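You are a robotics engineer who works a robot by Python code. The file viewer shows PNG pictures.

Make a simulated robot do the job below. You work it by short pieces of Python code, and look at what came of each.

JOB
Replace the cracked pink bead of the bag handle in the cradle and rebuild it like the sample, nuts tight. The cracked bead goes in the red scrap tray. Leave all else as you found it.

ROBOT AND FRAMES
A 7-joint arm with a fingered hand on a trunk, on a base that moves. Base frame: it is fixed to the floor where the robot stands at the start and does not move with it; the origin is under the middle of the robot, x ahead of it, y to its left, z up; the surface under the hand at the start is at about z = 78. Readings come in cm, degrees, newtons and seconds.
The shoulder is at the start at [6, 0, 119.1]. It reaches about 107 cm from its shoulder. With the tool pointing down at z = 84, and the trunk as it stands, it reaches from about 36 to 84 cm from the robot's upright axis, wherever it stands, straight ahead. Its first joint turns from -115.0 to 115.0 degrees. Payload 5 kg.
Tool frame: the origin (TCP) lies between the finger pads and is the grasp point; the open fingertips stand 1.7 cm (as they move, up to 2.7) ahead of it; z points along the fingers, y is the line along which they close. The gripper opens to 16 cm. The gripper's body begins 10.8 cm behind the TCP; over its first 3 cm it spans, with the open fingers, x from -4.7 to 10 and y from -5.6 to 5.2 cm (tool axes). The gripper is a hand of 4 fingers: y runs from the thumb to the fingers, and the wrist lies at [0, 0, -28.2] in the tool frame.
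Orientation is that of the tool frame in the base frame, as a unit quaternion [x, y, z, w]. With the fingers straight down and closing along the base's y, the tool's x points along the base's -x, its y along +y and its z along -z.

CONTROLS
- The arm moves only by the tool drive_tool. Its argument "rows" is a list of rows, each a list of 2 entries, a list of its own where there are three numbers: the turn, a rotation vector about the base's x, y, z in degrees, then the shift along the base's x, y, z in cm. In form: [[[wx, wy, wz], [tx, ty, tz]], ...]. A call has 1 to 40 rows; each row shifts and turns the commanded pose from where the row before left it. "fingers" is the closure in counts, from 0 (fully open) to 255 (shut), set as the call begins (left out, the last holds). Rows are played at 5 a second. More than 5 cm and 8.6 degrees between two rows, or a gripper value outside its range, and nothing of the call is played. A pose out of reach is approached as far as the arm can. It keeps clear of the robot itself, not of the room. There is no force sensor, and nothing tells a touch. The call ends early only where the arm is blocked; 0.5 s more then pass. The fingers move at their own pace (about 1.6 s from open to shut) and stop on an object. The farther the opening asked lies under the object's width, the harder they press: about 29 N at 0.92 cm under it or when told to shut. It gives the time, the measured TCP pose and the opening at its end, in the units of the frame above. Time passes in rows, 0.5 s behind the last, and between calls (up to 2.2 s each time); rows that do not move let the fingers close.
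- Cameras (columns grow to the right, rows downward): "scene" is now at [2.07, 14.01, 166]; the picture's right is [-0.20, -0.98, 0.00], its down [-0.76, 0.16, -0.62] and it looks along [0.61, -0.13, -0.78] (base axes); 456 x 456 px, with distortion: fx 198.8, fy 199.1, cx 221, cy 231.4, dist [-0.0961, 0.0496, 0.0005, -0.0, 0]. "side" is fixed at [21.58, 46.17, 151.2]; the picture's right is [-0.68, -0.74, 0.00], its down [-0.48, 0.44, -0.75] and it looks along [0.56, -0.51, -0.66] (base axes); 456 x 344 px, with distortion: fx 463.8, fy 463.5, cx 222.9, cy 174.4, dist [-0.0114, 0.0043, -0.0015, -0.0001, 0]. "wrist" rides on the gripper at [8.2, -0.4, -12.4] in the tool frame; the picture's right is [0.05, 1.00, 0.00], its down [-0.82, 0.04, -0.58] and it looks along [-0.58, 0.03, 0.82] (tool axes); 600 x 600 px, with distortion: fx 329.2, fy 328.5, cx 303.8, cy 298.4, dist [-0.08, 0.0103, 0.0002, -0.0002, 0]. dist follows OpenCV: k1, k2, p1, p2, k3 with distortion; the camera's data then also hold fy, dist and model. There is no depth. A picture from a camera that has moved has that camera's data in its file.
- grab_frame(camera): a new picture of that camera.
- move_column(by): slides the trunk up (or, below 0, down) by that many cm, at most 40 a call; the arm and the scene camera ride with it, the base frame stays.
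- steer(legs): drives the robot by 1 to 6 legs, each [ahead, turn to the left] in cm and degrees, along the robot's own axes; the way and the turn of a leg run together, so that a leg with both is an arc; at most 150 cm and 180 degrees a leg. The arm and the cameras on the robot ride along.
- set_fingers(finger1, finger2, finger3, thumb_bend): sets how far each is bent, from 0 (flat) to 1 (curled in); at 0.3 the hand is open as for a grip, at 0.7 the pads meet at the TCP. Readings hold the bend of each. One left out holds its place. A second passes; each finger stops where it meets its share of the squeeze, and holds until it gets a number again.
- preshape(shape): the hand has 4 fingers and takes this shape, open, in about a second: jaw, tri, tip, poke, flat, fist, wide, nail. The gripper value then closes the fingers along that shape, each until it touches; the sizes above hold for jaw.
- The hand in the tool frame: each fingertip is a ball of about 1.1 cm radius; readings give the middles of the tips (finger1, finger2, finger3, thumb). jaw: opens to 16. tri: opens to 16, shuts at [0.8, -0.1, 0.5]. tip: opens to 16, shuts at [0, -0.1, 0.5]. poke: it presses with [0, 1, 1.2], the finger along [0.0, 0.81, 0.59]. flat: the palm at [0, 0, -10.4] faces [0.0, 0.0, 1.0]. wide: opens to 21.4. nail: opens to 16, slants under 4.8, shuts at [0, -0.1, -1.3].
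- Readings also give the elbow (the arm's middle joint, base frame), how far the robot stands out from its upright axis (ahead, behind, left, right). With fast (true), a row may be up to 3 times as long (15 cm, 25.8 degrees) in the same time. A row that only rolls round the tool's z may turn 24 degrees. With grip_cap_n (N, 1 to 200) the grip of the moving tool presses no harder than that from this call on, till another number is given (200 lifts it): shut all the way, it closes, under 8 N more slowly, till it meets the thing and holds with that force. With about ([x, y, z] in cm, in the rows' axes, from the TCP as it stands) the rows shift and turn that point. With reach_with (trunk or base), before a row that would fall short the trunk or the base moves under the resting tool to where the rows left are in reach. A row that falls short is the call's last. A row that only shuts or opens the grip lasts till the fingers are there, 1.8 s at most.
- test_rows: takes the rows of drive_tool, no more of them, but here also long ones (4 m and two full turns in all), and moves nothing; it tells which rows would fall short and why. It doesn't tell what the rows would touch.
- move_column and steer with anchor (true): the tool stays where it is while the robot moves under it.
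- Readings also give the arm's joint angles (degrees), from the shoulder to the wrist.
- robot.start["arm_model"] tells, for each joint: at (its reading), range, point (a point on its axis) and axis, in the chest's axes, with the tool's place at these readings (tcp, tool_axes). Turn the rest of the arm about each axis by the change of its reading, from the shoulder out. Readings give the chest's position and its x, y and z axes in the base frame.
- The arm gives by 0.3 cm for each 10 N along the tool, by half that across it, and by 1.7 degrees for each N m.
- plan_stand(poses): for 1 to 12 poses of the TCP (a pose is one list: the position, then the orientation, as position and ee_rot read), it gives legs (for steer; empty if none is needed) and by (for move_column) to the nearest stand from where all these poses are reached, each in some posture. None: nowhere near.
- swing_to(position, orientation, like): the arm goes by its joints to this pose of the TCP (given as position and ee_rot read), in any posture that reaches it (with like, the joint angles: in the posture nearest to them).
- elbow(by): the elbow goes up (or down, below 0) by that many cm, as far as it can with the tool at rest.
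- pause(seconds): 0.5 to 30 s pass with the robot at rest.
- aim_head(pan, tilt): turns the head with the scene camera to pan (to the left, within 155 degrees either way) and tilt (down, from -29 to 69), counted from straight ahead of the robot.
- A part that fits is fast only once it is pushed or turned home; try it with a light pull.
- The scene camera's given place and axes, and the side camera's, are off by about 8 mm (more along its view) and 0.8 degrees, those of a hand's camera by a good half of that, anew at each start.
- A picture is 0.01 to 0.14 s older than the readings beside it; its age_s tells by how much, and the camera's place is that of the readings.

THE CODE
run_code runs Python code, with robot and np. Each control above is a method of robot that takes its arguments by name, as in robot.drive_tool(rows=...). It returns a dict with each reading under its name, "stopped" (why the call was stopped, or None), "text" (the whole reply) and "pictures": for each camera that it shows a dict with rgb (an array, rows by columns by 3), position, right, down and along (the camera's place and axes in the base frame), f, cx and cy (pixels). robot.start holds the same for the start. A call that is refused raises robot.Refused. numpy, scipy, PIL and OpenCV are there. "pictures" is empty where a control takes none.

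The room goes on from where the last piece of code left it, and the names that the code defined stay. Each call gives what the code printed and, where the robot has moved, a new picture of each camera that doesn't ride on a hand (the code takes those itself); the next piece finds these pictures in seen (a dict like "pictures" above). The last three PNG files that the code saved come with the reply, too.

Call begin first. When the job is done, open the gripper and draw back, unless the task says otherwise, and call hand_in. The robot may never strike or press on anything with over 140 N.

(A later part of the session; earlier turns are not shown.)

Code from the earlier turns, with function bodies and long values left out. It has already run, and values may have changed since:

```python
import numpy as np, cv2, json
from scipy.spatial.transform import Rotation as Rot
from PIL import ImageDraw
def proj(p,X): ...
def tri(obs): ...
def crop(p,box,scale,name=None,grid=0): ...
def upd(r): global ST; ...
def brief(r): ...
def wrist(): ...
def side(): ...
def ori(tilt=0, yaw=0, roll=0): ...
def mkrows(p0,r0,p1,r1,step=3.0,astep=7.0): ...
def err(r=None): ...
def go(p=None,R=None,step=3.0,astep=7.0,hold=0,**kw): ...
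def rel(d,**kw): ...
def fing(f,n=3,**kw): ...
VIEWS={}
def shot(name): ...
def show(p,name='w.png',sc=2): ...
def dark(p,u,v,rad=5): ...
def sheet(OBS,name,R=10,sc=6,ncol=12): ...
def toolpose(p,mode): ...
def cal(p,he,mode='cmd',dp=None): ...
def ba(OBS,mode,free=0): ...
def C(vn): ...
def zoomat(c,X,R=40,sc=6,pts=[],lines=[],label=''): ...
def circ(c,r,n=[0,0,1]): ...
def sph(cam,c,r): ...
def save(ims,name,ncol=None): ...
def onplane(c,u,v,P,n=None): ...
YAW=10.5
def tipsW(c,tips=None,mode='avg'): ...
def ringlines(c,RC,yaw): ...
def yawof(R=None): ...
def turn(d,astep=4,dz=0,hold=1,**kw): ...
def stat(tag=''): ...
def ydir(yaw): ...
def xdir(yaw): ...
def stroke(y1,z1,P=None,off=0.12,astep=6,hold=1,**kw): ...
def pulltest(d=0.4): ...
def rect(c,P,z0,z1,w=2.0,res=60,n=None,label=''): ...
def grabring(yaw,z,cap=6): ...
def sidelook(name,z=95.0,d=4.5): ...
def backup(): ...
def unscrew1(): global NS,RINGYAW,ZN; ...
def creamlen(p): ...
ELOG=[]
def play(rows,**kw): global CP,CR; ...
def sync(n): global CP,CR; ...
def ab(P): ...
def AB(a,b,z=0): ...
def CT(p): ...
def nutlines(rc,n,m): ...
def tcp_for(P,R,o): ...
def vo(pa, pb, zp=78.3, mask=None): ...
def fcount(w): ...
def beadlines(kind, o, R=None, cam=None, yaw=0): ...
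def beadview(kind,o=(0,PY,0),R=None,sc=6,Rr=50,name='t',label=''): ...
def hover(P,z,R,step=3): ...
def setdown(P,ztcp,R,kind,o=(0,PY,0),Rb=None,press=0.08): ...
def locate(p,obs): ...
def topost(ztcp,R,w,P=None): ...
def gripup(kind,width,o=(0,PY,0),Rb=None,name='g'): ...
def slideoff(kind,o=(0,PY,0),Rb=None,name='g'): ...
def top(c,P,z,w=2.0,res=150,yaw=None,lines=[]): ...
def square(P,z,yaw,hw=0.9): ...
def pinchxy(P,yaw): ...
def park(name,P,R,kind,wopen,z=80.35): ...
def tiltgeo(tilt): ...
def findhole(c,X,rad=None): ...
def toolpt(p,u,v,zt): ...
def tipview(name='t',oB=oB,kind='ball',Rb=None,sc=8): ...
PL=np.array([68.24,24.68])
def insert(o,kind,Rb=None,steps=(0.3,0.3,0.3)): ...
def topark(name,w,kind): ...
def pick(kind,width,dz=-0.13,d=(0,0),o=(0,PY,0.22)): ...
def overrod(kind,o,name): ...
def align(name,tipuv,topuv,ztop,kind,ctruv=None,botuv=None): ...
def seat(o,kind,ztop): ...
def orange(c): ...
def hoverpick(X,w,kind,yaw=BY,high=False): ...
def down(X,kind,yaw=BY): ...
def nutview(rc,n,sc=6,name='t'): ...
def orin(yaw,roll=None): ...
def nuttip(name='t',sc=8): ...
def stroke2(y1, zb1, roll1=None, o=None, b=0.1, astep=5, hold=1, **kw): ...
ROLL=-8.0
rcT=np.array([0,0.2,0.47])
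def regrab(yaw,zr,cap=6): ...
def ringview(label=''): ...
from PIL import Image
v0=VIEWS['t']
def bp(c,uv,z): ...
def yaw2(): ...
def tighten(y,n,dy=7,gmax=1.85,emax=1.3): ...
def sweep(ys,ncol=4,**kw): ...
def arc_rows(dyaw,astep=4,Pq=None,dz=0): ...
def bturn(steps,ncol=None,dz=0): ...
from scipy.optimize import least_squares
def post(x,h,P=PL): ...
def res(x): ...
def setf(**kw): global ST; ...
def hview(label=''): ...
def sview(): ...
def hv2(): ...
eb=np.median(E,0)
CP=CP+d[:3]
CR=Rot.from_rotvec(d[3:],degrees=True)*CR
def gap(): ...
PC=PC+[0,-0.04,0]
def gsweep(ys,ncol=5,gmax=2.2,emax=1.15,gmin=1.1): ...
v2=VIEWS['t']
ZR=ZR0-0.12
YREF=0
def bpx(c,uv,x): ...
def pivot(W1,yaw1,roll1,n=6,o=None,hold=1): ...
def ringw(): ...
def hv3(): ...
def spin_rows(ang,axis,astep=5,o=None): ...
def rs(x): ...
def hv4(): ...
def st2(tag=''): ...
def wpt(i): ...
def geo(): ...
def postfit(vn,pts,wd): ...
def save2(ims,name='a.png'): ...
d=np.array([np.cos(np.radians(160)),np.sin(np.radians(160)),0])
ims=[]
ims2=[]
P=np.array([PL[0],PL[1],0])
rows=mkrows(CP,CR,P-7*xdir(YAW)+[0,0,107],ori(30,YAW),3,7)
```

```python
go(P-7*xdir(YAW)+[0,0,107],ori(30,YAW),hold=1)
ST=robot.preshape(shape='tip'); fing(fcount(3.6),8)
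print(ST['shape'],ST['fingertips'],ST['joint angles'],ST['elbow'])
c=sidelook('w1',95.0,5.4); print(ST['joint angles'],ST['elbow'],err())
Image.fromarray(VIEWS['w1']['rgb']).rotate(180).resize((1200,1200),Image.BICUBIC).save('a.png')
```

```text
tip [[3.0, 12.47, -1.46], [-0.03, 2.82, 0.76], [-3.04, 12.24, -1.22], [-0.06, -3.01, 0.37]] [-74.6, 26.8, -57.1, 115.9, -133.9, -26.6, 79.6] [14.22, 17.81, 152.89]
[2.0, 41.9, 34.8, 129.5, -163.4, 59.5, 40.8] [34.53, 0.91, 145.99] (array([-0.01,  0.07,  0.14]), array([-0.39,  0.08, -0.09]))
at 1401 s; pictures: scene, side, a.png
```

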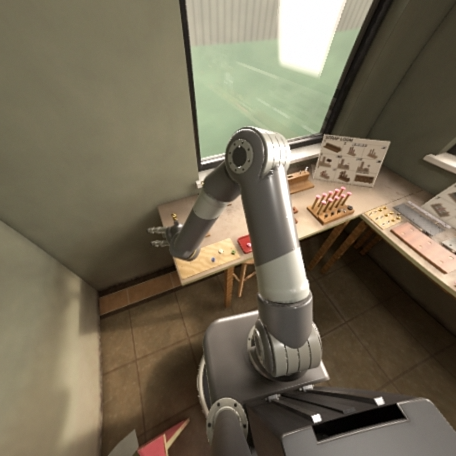

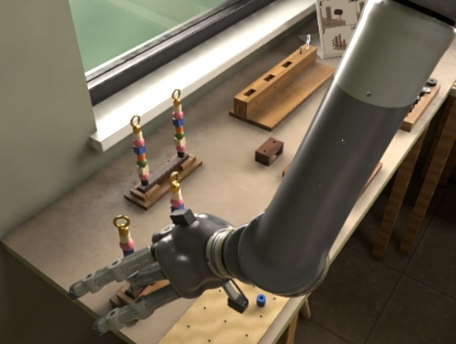

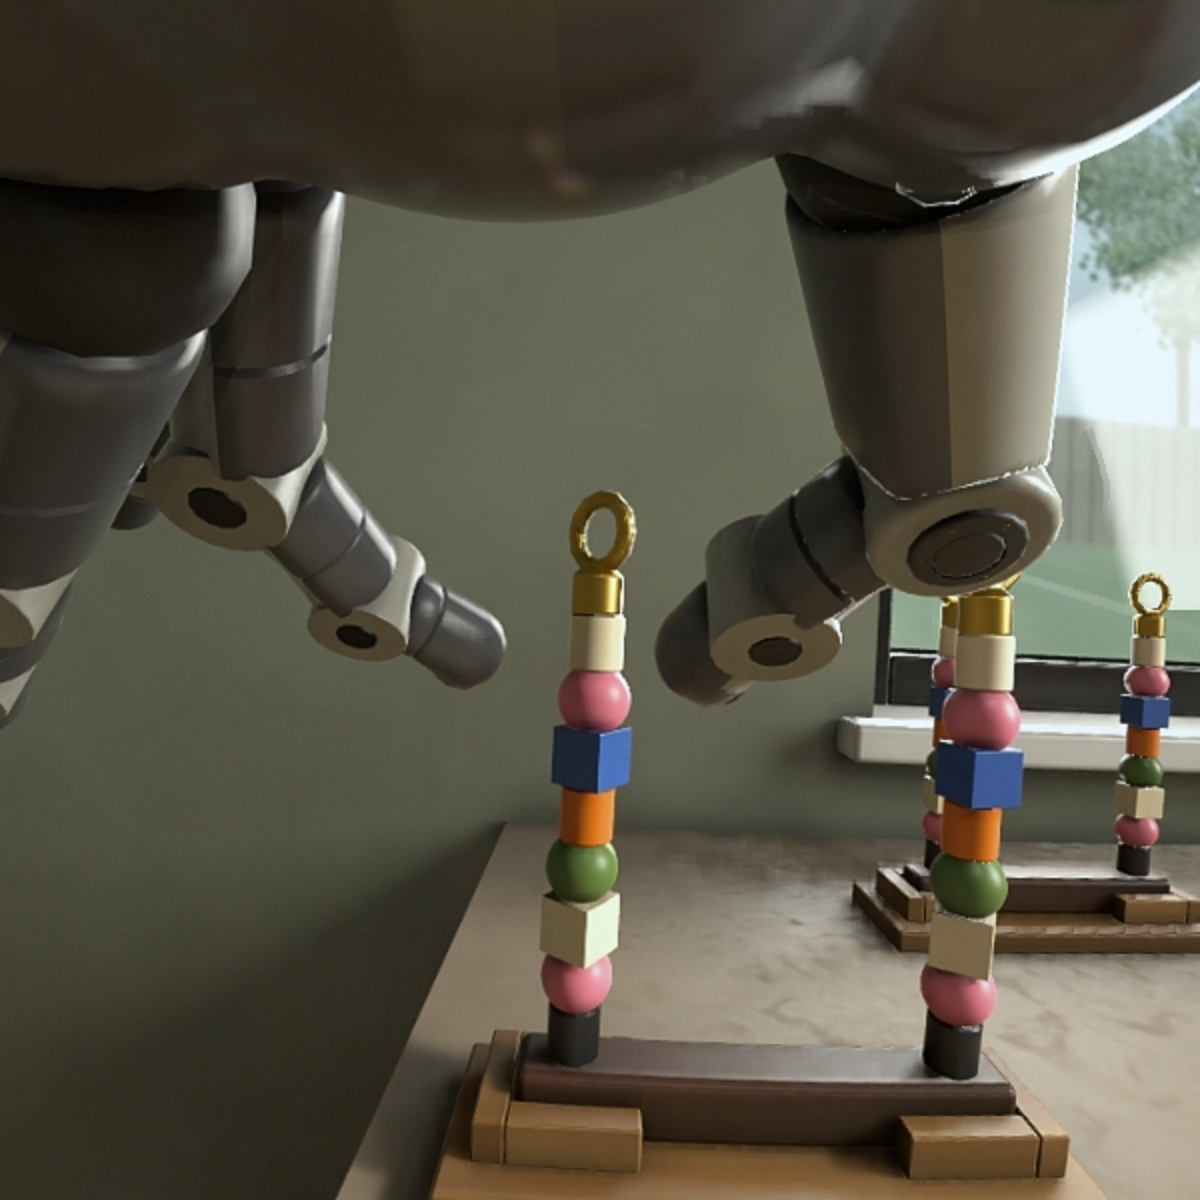

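```python
import linecache
keys=sorted([k for k in linecache.cache if k.startswith('code') and k[4:].isdigit()],key=lambda k:int(k[4:]))
backup(); print(ST['elbow'],ST['joint angles'])
r=robot.elbow(by=5); print(r['elbow'],r['joint angles'])
YREF=0
go([PL[0],PL[1],102.5],hold=0); zc=(CP+CR.apply(rcT))[2]
stroke2(58,zc,roll1=ROLL,o=rcT,astep=8.2,hold=0); print(ST['elbow'],ST['joint angles'])
go(tcp_for(PC+0.1*ydir(58)+[0,0,ZR],orin(58),rcT),orin(58),step=1.0,hold=2); stat()
save([ringview('open'),zoomat(CT(v2),[0,0,1.6],(40,55),5,label='v2'),zoomat(CT(v0),[0,0,1.6],(40,55),5,label='v0')],'a.png',3)
```

```text
[38.21, 1.35, 141.23] [2.5, 51.4, 44.2, 70.4, -59.7, 85.1, -84.0]
[35.55, 6.01, 143.52] [-9.0, 45.7, 22.0, 70.6, -39.4, 79.1, -91.6]
[38.43, 3.39, 140.45] [-2.5, 52.0, 31.4, 64.3, -44.3, 87.7, -143.8]
 yaw 58.0 cp [68.34 24.3  98.54] e [ 0.07  0.19 -0.14] [-0.26  0.    0.08] w 3.51 tips [-0.03, 2.82, 0.76] [-0.06, -3.01, 0.37] q7 -141.4
at 1410 s; pictures: scene, side, a.png
```

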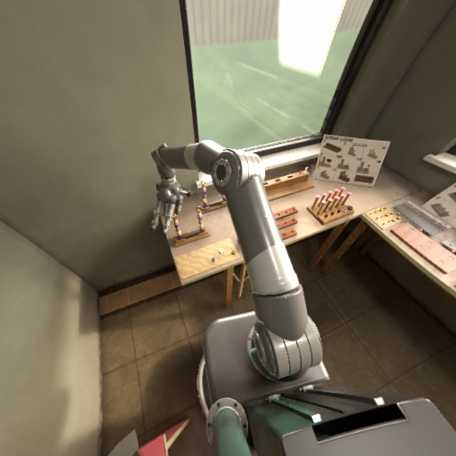

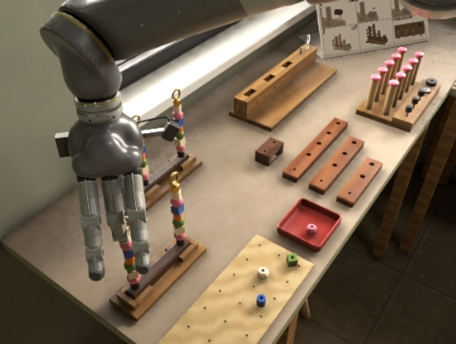

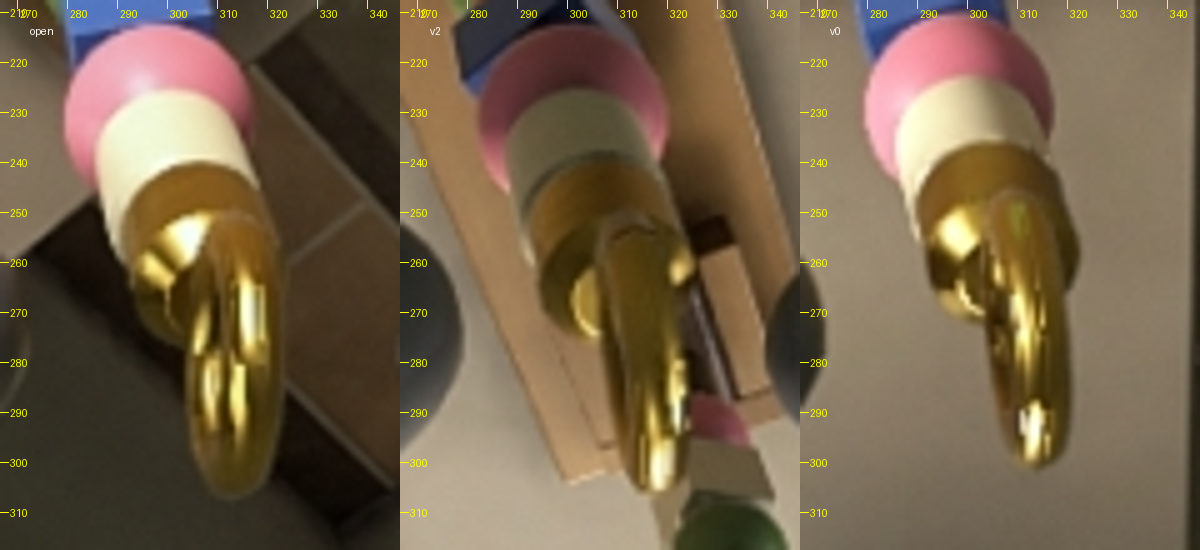

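```python
stroke2(48,ZR,o=rcT,astep=4,hold=1); ims=[ringview('open48')]
fing(226,n=2,grip_cap_n=6); fing(255,n=5,grip_cap_n=6); stat('6N'); print(gap()); ims.append(ringview('6N'))
if gap()>1.5:
    fing(255,n=3,grip_cap_n=13); stat('13N'); print(gap()); ims.append(ringview('13N'))
save(ims,'a.png',len(ims))
```

```text
6N yaw 48.0 cp [68.33 24.28 98.54] e [0.03 0.17 0.03] [-0.18 -0.04  0.52] w 0.01 tips [0.04, 1.0, 0.58] [0.07, -1.0, 0.41] q7 -131.7
2.0
13N yaw 48.0 cp [68.33 24.28 98.54] e [0.02 0.19 0.04] [-0.18 -0.04  0.52] w 0.01 tips [0.04, 1.0, 0.58] [0.07, -1.0, 0.41] q7 -131.7
2.0
at 1415 s; pictures: scene, side, a.png
```

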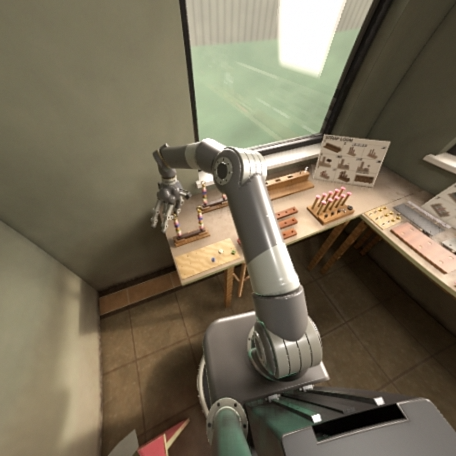

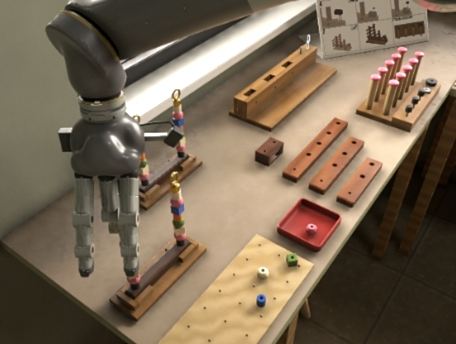

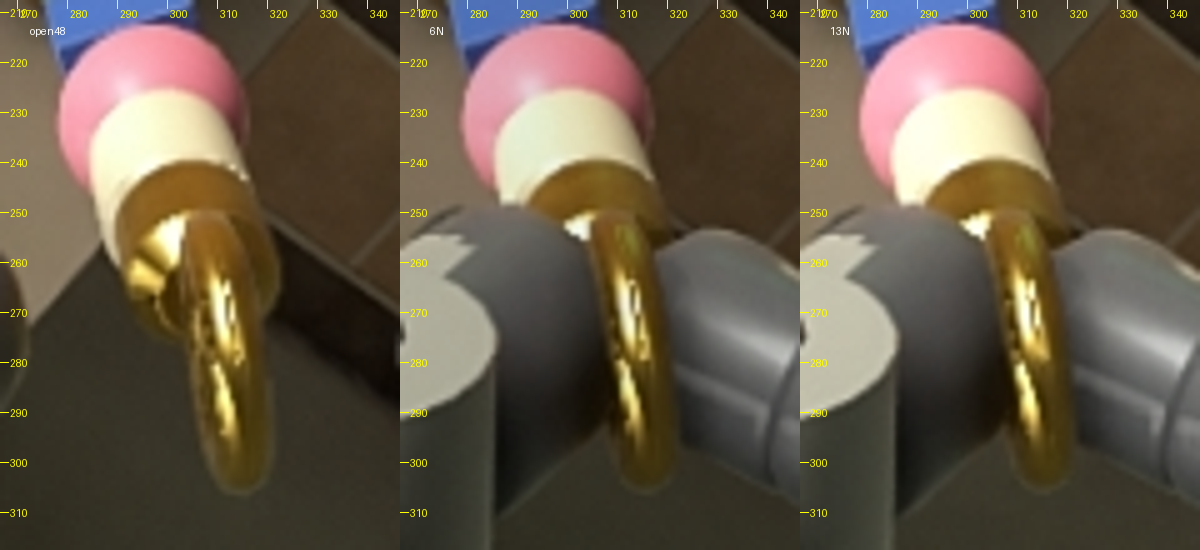

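```python
fing(255,n=3,grip_cap_n=18); stat('18N'); print(gap())
if gap()>1.5: yy=gsweep([41,34,27,20],gmax=2.3,gmin=1.45)
```

```text
18N yaw 48.0 cp [68.33 24.28 98.54] e [0.02 0.19 0.04] [-0.18 -0.04  0.52] w 0.01 tips [0.04, 1.0, 0.58] [0.07, -1.0, 0.41] q7 -131.7
2.0
41: tq 0.34 gap 2.00 [ 0.06  0.13 -0.05] [-0.04  0.03] [0.04, 1.0, 0.58] [0.07, -1.0, 0.41]
34: tq 0.41 gap 1.87 [-0.    0.08  0.14] [-0.19 -0.02] [0.0, 0.87, 0.58] [0.07, -1.0, 0.41]
27: tq 0.00 gap 1.18 [ 0.25 -0.49  0.11] [-1.4  -0.49] [0.03, 1.03, 0.45] [0.04, -0.15, -0.35]
guard
at 1421 s; pictures: scene, side, a.png
```

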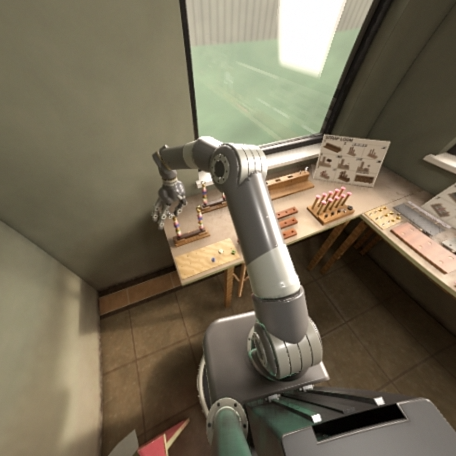

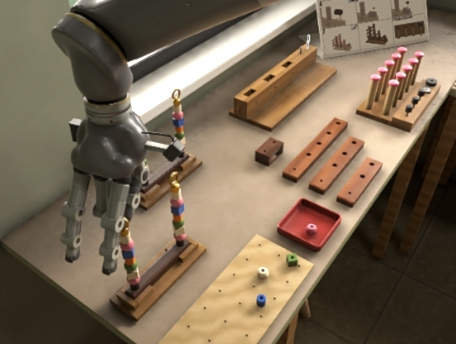

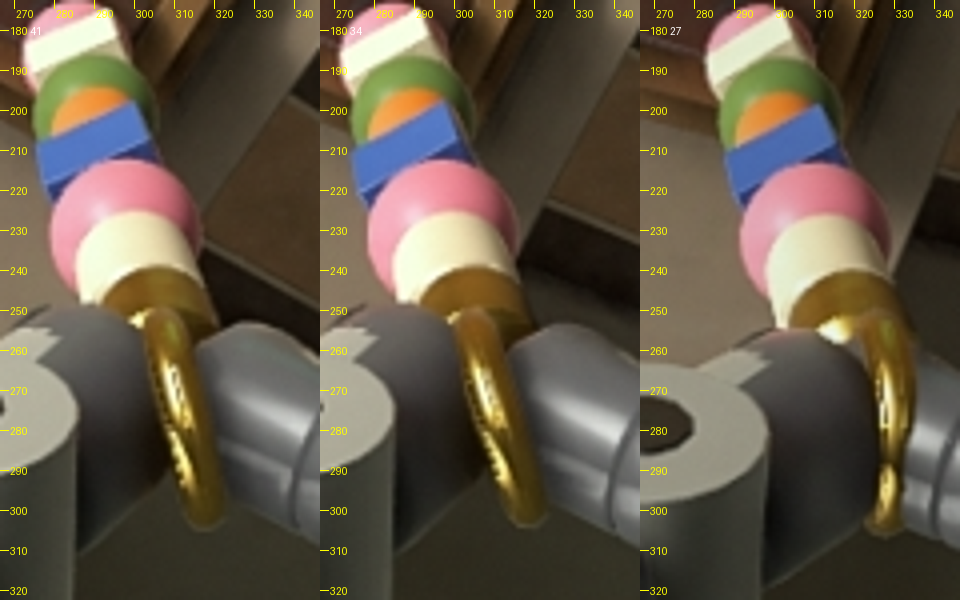

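```python
shot('x1'); Image.fromarray(VIEWS['x1']['rgb'][160:360,200:420]).resize((1100,1000),Image.BICUBIC).save('a.png'); save([sview()],'b.png')
print(ST['bend'],ST['fingertips'])
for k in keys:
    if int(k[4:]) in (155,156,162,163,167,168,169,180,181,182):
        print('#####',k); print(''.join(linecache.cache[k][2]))
```

```text
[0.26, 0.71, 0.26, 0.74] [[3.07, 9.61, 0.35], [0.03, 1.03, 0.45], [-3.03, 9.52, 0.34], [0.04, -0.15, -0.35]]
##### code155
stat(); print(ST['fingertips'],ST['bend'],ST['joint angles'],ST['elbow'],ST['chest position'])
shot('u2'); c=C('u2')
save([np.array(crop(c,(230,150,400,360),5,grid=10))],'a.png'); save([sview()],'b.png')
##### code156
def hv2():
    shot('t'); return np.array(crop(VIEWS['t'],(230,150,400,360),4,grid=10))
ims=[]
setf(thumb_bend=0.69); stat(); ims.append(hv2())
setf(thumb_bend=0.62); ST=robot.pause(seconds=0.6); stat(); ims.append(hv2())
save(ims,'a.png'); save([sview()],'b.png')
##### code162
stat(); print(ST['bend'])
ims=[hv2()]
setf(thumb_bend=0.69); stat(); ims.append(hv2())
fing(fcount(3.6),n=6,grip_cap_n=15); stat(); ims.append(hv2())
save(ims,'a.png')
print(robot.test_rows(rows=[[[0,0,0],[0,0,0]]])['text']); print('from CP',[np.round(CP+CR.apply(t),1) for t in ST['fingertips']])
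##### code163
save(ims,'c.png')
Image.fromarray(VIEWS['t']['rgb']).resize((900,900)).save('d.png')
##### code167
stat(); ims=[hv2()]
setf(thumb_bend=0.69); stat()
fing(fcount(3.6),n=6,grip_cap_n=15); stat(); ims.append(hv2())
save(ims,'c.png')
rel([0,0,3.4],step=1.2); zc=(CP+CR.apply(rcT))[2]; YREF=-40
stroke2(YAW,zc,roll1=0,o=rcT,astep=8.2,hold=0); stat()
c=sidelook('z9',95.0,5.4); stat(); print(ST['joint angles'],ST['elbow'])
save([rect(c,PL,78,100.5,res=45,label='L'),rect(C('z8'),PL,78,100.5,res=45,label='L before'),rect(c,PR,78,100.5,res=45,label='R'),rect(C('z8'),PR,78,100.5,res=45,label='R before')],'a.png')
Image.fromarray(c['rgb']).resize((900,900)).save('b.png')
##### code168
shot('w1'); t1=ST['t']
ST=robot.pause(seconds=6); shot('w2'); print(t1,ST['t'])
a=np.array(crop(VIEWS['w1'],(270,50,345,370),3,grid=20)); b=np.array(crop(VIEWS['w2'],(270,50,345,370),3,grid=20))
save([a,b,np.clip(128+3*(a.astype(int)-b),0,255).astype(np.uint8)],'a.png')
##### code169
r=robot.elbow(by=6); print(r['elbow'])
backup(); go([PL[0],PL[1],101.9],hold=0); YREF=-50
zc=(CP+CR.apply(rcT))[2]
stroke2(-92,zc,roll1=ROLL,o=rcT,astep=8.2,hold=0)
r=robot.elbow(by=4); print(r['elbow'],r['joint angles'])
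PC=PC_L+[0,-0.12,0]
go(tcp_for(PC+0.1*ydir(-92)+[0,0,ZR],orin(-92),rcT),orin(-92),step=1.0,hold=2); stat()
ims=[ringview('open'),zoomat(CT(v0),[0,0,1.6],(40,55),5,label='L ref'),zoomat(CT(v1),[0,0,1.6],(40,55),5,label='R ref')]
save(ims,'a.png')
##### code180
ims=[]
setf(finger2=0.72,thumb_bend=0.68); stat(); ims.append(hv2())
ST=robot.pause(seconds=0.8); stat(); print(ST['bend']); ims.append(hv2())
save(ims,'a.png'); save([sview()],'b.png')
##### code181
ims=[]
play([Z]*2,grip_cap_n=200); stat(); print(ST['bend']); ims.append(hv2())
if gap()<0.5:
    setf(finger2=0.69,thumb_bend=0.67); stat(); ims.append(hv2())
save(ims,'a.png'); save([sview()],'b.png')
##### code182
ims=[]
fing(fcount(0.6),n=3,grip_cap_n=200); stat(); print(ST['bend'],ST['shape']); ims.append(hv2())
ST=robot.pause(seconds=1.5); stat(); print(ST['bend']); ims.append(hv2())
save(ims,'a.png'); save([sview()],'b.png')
at 1422 s; pictures: a.png, b.png
```

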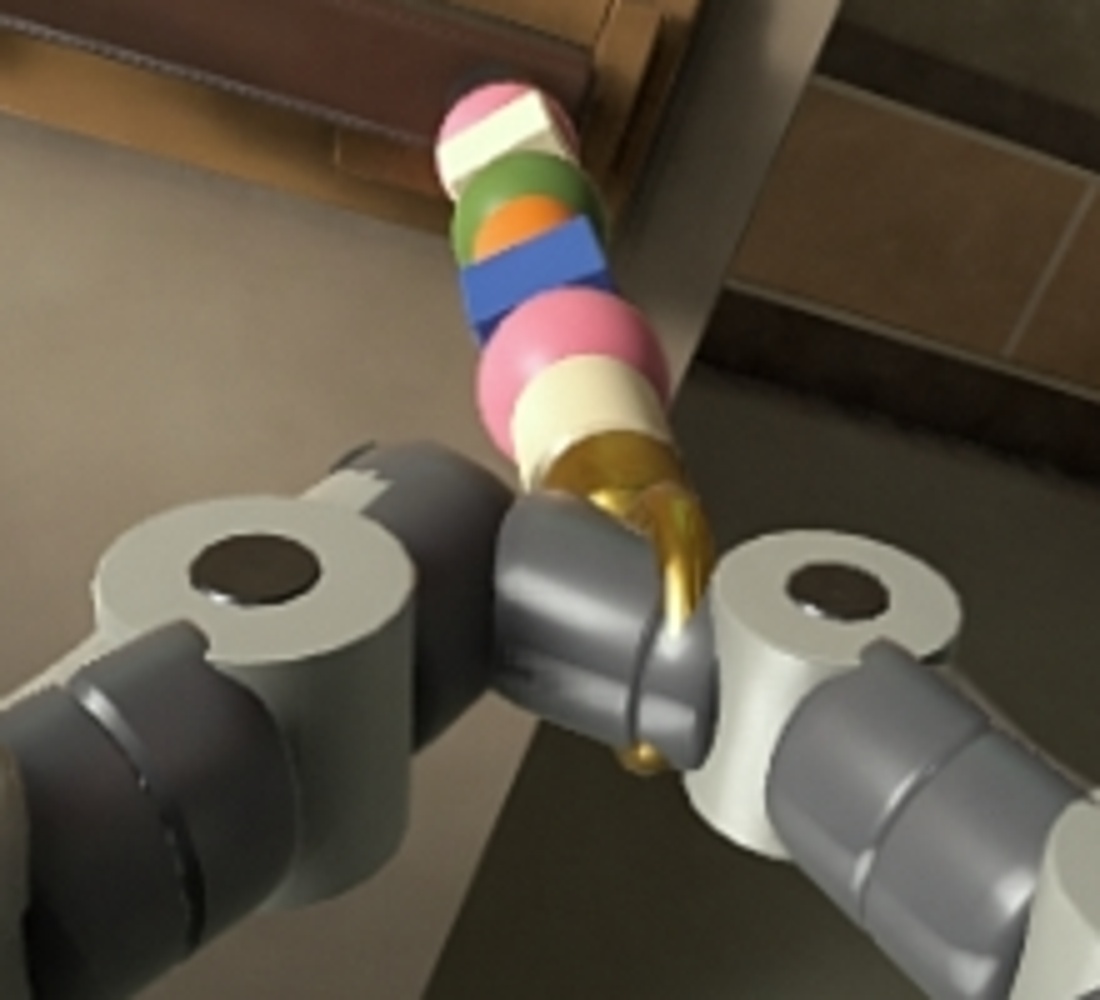

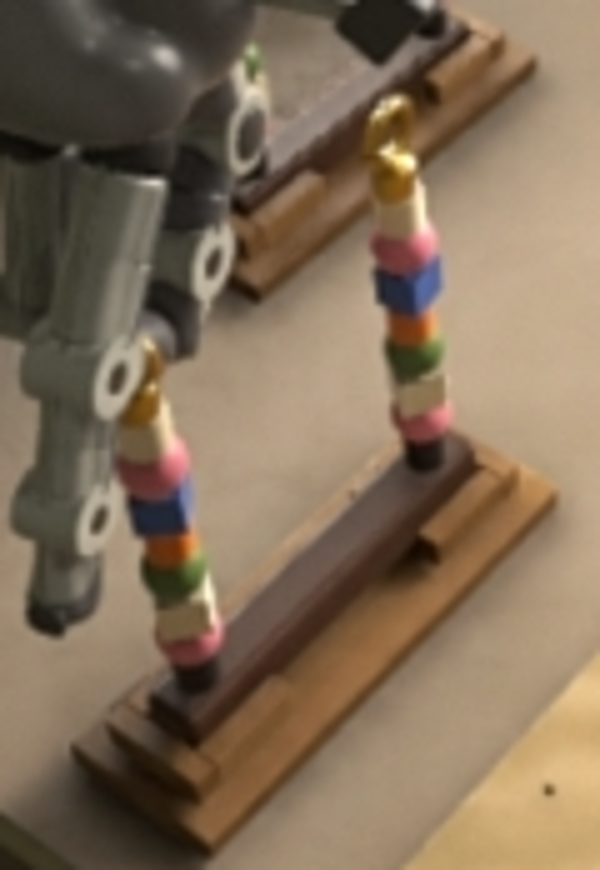

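```python
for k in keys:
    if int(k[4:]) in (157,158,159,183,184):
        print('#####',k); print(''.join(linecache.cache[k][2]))
ST=robot.pause(seconds=0.5); stat(); print(ST['bend'],ST['fingertips'],ST['shape'],ST['joint angles'])
print(robot.test_rows(rows=[[[0,0,0],[0,0,0]]])['text']); print('from CP',[np.round(CP+CR.apply(t),1) for t in ST['fingertips']])
shot('x2'); Image.fromarray(VIEWS['x2']['rgb']).resize((1200,1200),Image.BICUBIC).save('a.png'); save([sview()],'b.png')
```

```text
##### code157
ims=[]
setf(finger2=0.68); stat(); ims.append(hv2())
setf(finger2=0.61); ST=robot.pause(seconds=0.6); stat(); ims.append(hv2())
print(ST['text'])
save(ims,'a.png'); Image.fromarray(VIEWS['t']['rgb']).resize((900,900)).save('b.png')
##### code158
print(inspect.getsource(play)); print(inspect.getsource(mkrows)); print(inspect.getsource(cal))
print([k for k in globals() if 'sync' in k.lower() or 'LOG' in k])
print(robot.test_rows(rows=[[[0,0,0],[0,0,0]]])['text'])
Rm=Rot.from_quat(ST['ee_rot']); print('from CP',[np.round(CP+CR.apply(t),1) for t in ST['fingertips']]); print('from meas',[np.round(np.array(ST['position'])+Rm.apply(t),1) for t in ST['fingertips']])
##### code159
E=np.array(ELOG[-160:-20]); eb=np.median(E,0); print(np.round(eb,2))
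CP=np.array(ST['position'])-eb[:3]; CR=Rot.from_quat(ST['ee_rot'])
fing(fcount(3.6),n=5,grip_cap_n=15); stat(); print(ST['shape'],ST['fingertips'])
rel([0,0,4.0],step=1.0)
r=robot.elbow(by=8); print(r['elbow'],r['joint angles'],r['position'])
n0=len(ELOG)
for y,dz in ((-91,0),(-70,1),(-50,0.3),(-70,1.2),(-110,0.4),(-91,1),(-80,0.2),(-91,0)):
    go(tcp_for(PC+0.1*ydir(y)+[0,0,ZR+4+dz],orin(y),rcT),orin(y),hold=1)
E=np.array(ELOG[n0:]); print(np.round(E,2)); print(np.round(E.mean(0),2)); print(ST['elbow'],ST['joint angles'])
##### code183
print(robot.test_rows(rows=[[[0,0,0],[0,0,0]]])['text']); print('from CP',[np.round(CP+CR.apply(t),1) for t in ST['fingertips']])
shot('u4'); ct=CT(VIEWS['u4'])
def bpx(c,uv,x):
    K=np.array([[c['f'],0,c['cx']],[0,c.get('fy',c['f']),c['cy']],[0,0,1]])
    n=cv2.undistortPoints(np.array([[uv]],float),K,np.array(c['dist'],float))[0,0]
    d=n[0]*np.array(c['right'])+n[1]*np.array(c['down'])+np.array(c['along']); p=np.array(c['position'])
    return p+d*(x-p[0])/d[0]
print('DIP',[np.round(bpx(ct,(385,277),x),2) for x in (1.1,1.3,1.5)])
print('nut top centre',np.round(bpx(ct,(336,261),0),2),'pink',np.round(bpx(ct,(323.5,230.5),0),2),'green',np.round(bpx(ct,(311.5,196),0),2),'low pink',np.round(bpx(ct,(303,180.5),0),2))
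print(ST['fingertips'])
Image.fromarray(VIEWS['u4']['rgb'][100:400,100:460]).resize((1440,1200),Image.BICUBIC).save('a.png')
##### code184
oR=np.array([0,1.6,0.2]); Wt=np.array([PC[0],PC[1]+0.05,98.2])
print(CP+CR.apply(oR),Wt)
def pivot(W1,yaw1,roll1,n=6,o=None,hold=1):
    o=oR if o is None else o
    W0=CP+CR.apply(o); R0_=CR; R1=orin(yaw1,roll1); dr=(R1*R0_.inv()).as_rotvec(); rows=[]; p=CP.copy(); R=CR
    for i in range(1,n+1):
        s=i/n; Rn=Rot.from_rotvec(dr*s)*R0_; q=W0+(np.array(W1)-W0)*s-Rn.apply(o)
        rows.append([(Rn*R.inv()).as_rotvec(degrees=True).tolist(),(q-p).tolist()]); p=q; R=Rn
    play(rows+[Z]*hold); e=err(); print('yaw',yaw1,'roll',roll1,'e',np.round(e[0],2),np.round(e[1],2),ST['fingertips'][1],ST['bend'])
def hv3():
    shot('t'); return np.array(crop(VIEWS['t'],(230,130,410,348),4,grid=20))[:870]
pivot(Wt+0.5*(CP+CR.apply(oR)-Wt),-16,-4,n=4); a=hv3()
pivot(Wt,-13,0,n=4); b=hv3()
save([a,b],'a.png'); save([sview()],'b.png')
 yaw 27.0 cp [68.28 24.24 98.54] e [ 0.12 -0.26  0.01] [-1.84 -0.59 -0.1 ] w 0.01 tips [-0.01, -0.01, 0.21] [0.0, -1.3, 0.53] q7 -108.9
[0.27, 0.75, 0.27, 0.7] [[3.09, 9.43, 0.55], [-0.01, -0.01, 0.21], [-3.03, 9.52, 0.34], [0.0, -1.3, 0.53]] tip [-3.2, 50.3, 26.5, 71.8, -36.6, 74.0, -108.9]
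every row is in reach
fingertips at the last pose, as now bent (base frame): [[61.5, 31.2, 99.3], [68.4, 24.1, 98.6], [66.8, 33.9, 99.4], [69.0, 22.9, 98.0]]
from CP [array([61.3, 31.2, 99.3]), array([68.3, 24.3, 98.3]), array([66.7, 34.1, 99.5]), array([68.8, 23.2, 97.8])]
at 1424 s; pictures: scene, side, a.png, b.png
```

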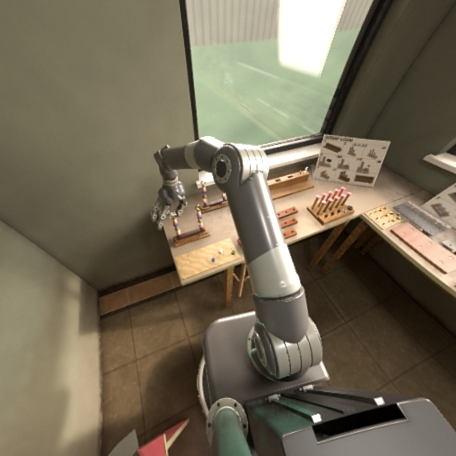

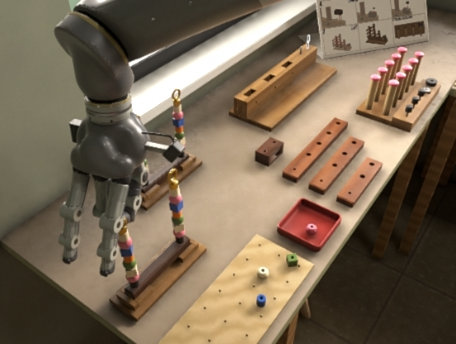

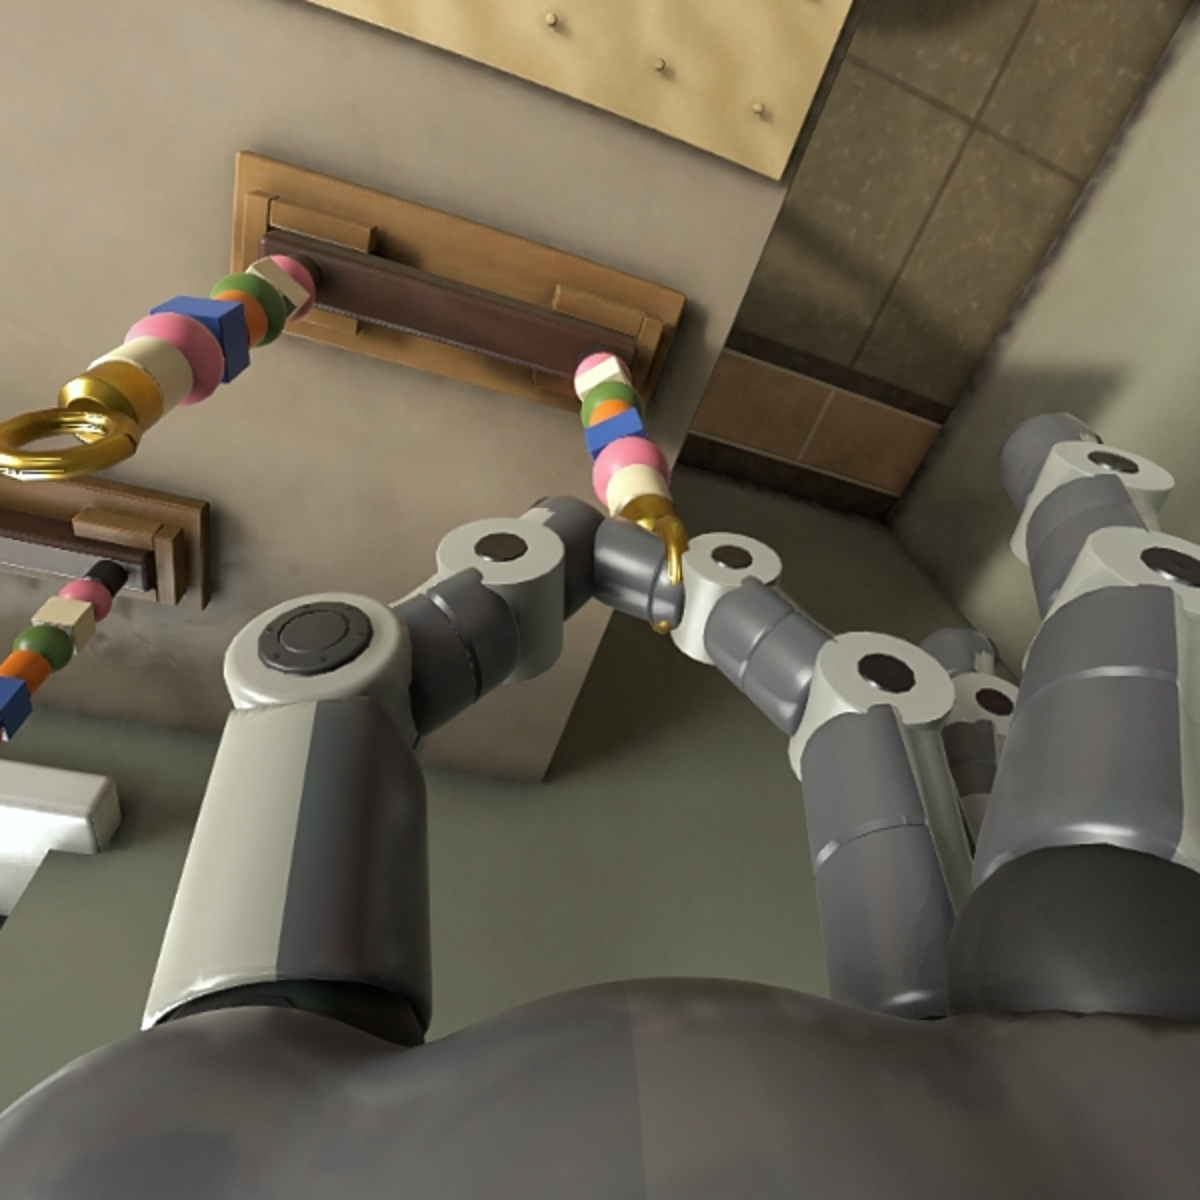

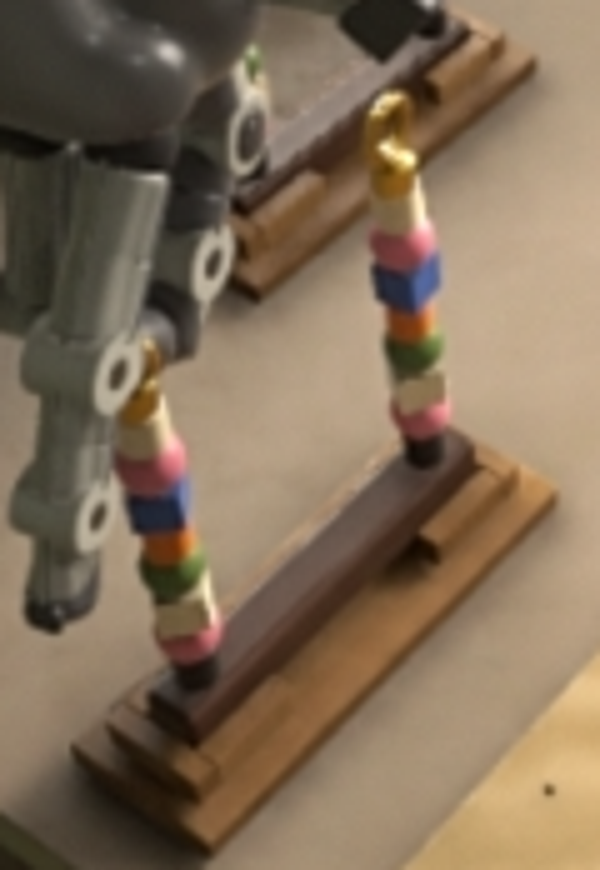

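```python
Rm=Rot.from_quat(ST['ee_rot']); print('from meas',[np.round(np.array(ST['position'])+Rm.apply(t),1) for t in ST['fingertips']]); print('eb',eb)
print(np.round(np.array(ELOG[-22:-1]),2))
Image.fromarray(np.array(crop(VIEWS['x2'],(275,165,375,330),7,grid=10))).save('a.png')
```

```text
from meas [array([61.4, 31. , 99. ]), array([68.4, 24. , 98.3]), array([66.8, 33.8, 99.2]), array([69. , 22.9, 97.9])]
eb [ 0.03  0.09  0.05 -0.04  0.03  0.07]
[[ 0.02  0.04  0.06 -0.05 -0.13 -0.35]
 [ 0.05  0.08  0.06 -0.05 -0.13 -0.35]
 [ 0.02  0.17  0.06 -0.02 -0.12 -0.19]
 [ 0.15  0.01  0.07 -0.02 -0.12 -0.19]
 [ 0.07  0.09  0.05 -0.01 -0.05 -0.2 ]
 [-0.03  0.07  0.14  0.04  0.09 -0.03]
 [-0.03  0.08  0.11  0.04  0.09 -0.03]
 [-0.02  0.2   0.02 -0.   -0.03  0.1 ]
 [-0.01  0.07  0.14 -0.39  0.08 -0.09]
 [-0.    0.15 -0.11  0.01 -0.14  0.1 ]
 [-0.04  0.3  -0.09 -0.15  0.33  0.17]
 [-0.15  0.3   0.   -0.15  0.33  0.17]
 [-0.08  0.23 -0.06 -0.19 -0.11  0.27]
 [ 0.07  0.19 -0.14 -0.26  0.    0.08]
 [ 0.01  0.2  -0.01 -0.14 -0.13  0.3 ]
 [ 0.03  0.19 -0.02 -0.18 -0.04  0.52]
 [ 0.03  0.17  0.03 -0.18 -0.04  0.52]
 [ 0.02  0.19  0.04 -0.18 -0.04  0.52]
 [ 0.02  0.19  0.04 -0.18 -0.04  0.52]
 [ 0.06  0.13 -0.05 -0.04  0.03  0.34]
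 [-0.    0.08  0.14 -0.19 -0.02  0.41]]
at 1424 s; pictures: a.png
```

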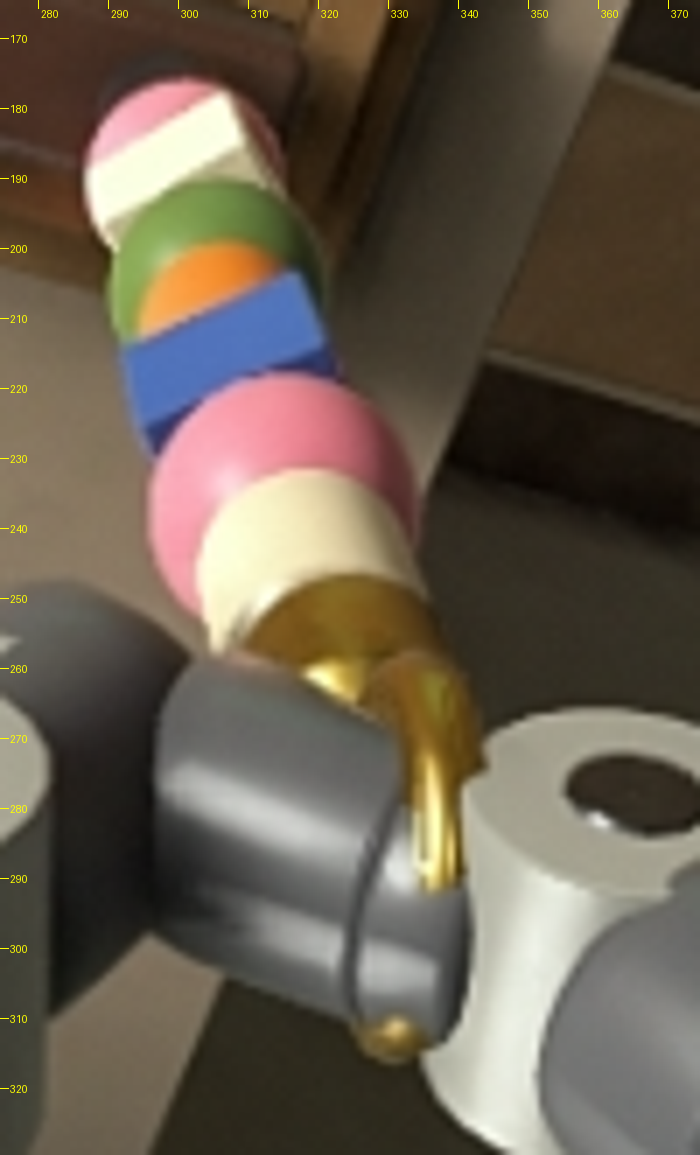

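```python
CP=np.array(ST['position'])-np.array([0.03,0.15,0.03]); CR=Rm
ct=CT(VIEWS['x2']); dn=CR.inv().apply([0,0,-1])
def ringfit(ct,R,obs,pts,x0,psi0,rr=1.0,w=1.0):
    def model(x):
        d=R.inv().apply([x[4],x[5],-1]); d/=np.linalg.norm(d)
        h=R.inv().apply(xdir(x[3])); h-=d*(h@d); h/=np.linalg.norm(h)
        a=np.radians(np.arange(0,360,1)); return d,x[:3]+rr*(np.outer(np.cos(a),h)+np.outer(np.sin(a),d))
    def rs(x):
        d,Q=model(x); uv=proj(ct,Q)
        r=[proj(ct,x[:3]+L*d)[0]-np.array(p) for L,p in obs.items()]
        r.append([np.linalg.norm(uv-np.array(p),axis=1).min() for p in pts]); r.append(x[4:6]*40); r.append([x[0]*w])
        return np.concatenate(r)
    f=least_squares(rs,list(x0)+[psi0,0,0],diff_step=1e-3,x_scale=[.1,.1,.1,5,.01,.01]); return f.x,rs(f.x),model(f.x)
for psi0 in (5,25):
    x,r,(d_,Q)=ringfit(ct,CR,{5.17:(315.3,237.5),10.6:(305.5,205.5),14.3:(300.5,190),1.6:(325,265)},[(334.5,263),(336.5,275),(337,288),(331,312)],[0.01,1.2,0.1],psi0,w=10)
    print(np.round(x,2),np.round(r,1),'world',CP+CR.apply(x[:3]))
im=crop(VIEWS['x2'],(275,165,375,330),7); dr=ImageDraw.Draw(im)
for u,v in proj(ct,Q[::6]): X,Y=(u+.5-275)*7,(v+.5-165)*7; dr.ellipse([X-2,Y-2,X+2,Y+2],fill='red')
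im.save('a.png'); print(yawof(),(ori(0,yawof()).inv()*CR).as_euler('xyz',degrees=True))
```

```text
[ 0.15  1.05 -0.68 22.34  0.01 -0.  ] [ 0.4 -0.2 -0.1 -0.3 -0.1 -0.3  0.6  3.4  1.4  0.4  0.1  3.2  0.4 -0.   1.5] world [67.8  24.63 99.31]
[ 0.15  1.05 -0.69 22.35  0.01 -0.  ] [ 0.4 -0.2 -0.1 -0.3 -0.1 -0.3  0.6  3.4  1.4  0.4  0.1  3.2  0.4 -0.   1.5] world [67.8  24.63 99.31]
26.858631029421918 [-6.09  0.31 -0.03]
at 1424 s; pictures: a.png
```

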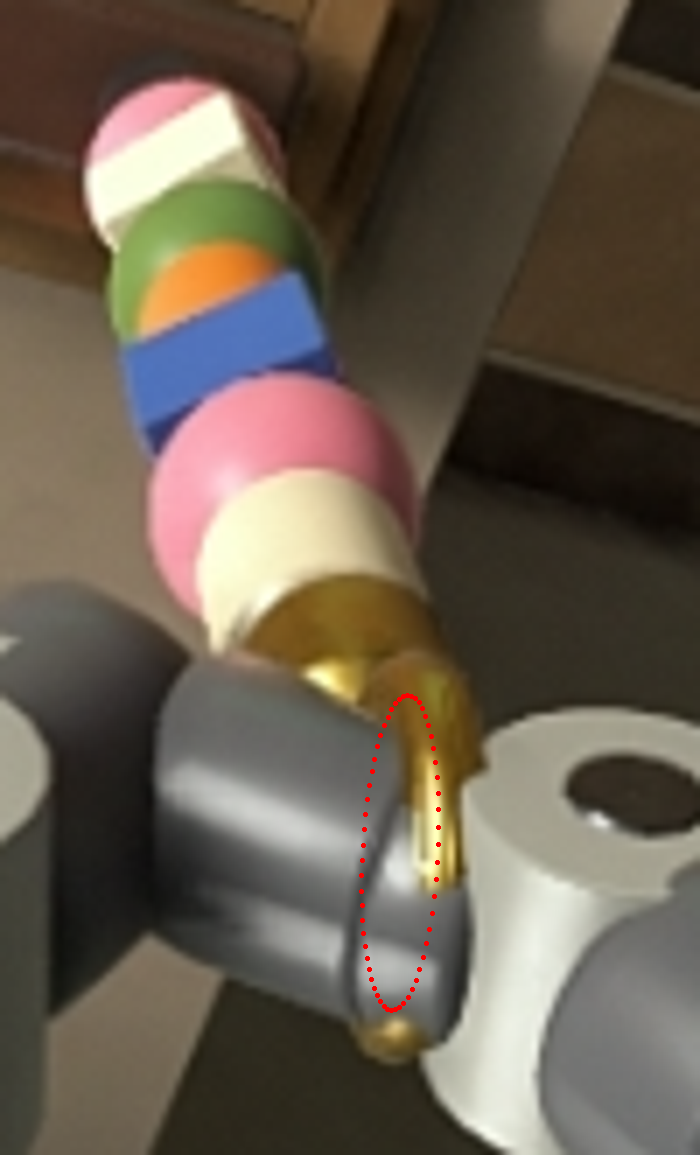

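```python
def hv5(box=(275,165,385,330),s=5):
    shot('t'); return np.array(crop(VIEWS['t'],box,s,grid=10))
oR=np.array([0,1.1,-0.5]); Wt=np.array([68.2,24.42,98.25]); W0=CP+CR.apply(oR); print(W0)
ims=[];sv=[]
for i in range(3):
    rel((Wt-W0)/3,step=0.15,hold=1); stat(); ims.append(hv5()); sv.append(sview())
    if np.abs(err()[1]).max()>1.0: break
save2(ims,'a.png'); save2(sv,'b.png')
```

```text
[67.9  24.76 99.13]
 yaw 26.9 cp [68.47 23.72 98.23] e [0.22 0.18 0.09] [ 0.22  0.05 -0.  ] w 0.01 tips [0.05, -0.02, -0.04] [0.0, -1.3, 0.53] q7 -109.2
 yaw 26.9 cp [68.57 23.61 97.94] e [-0.04  0.23  0.01] [0.22 0.05 0.11] w 0.01 tips [0.05, -0.02, -0.04] [0.0, -1.3, 0.53] q7 -109.3
 yaw 26.9 cp [68.67 23.5  97.65] e [0.12 0.27 0.13] [ 0.33  0.08 -0.01] w 0.01 tips [0.06, 0.0, 0.06] [0.0, -1.3, 0.53] q7 -109.3
at 1426 s; pictures: scene, side, a.png, b.png
```

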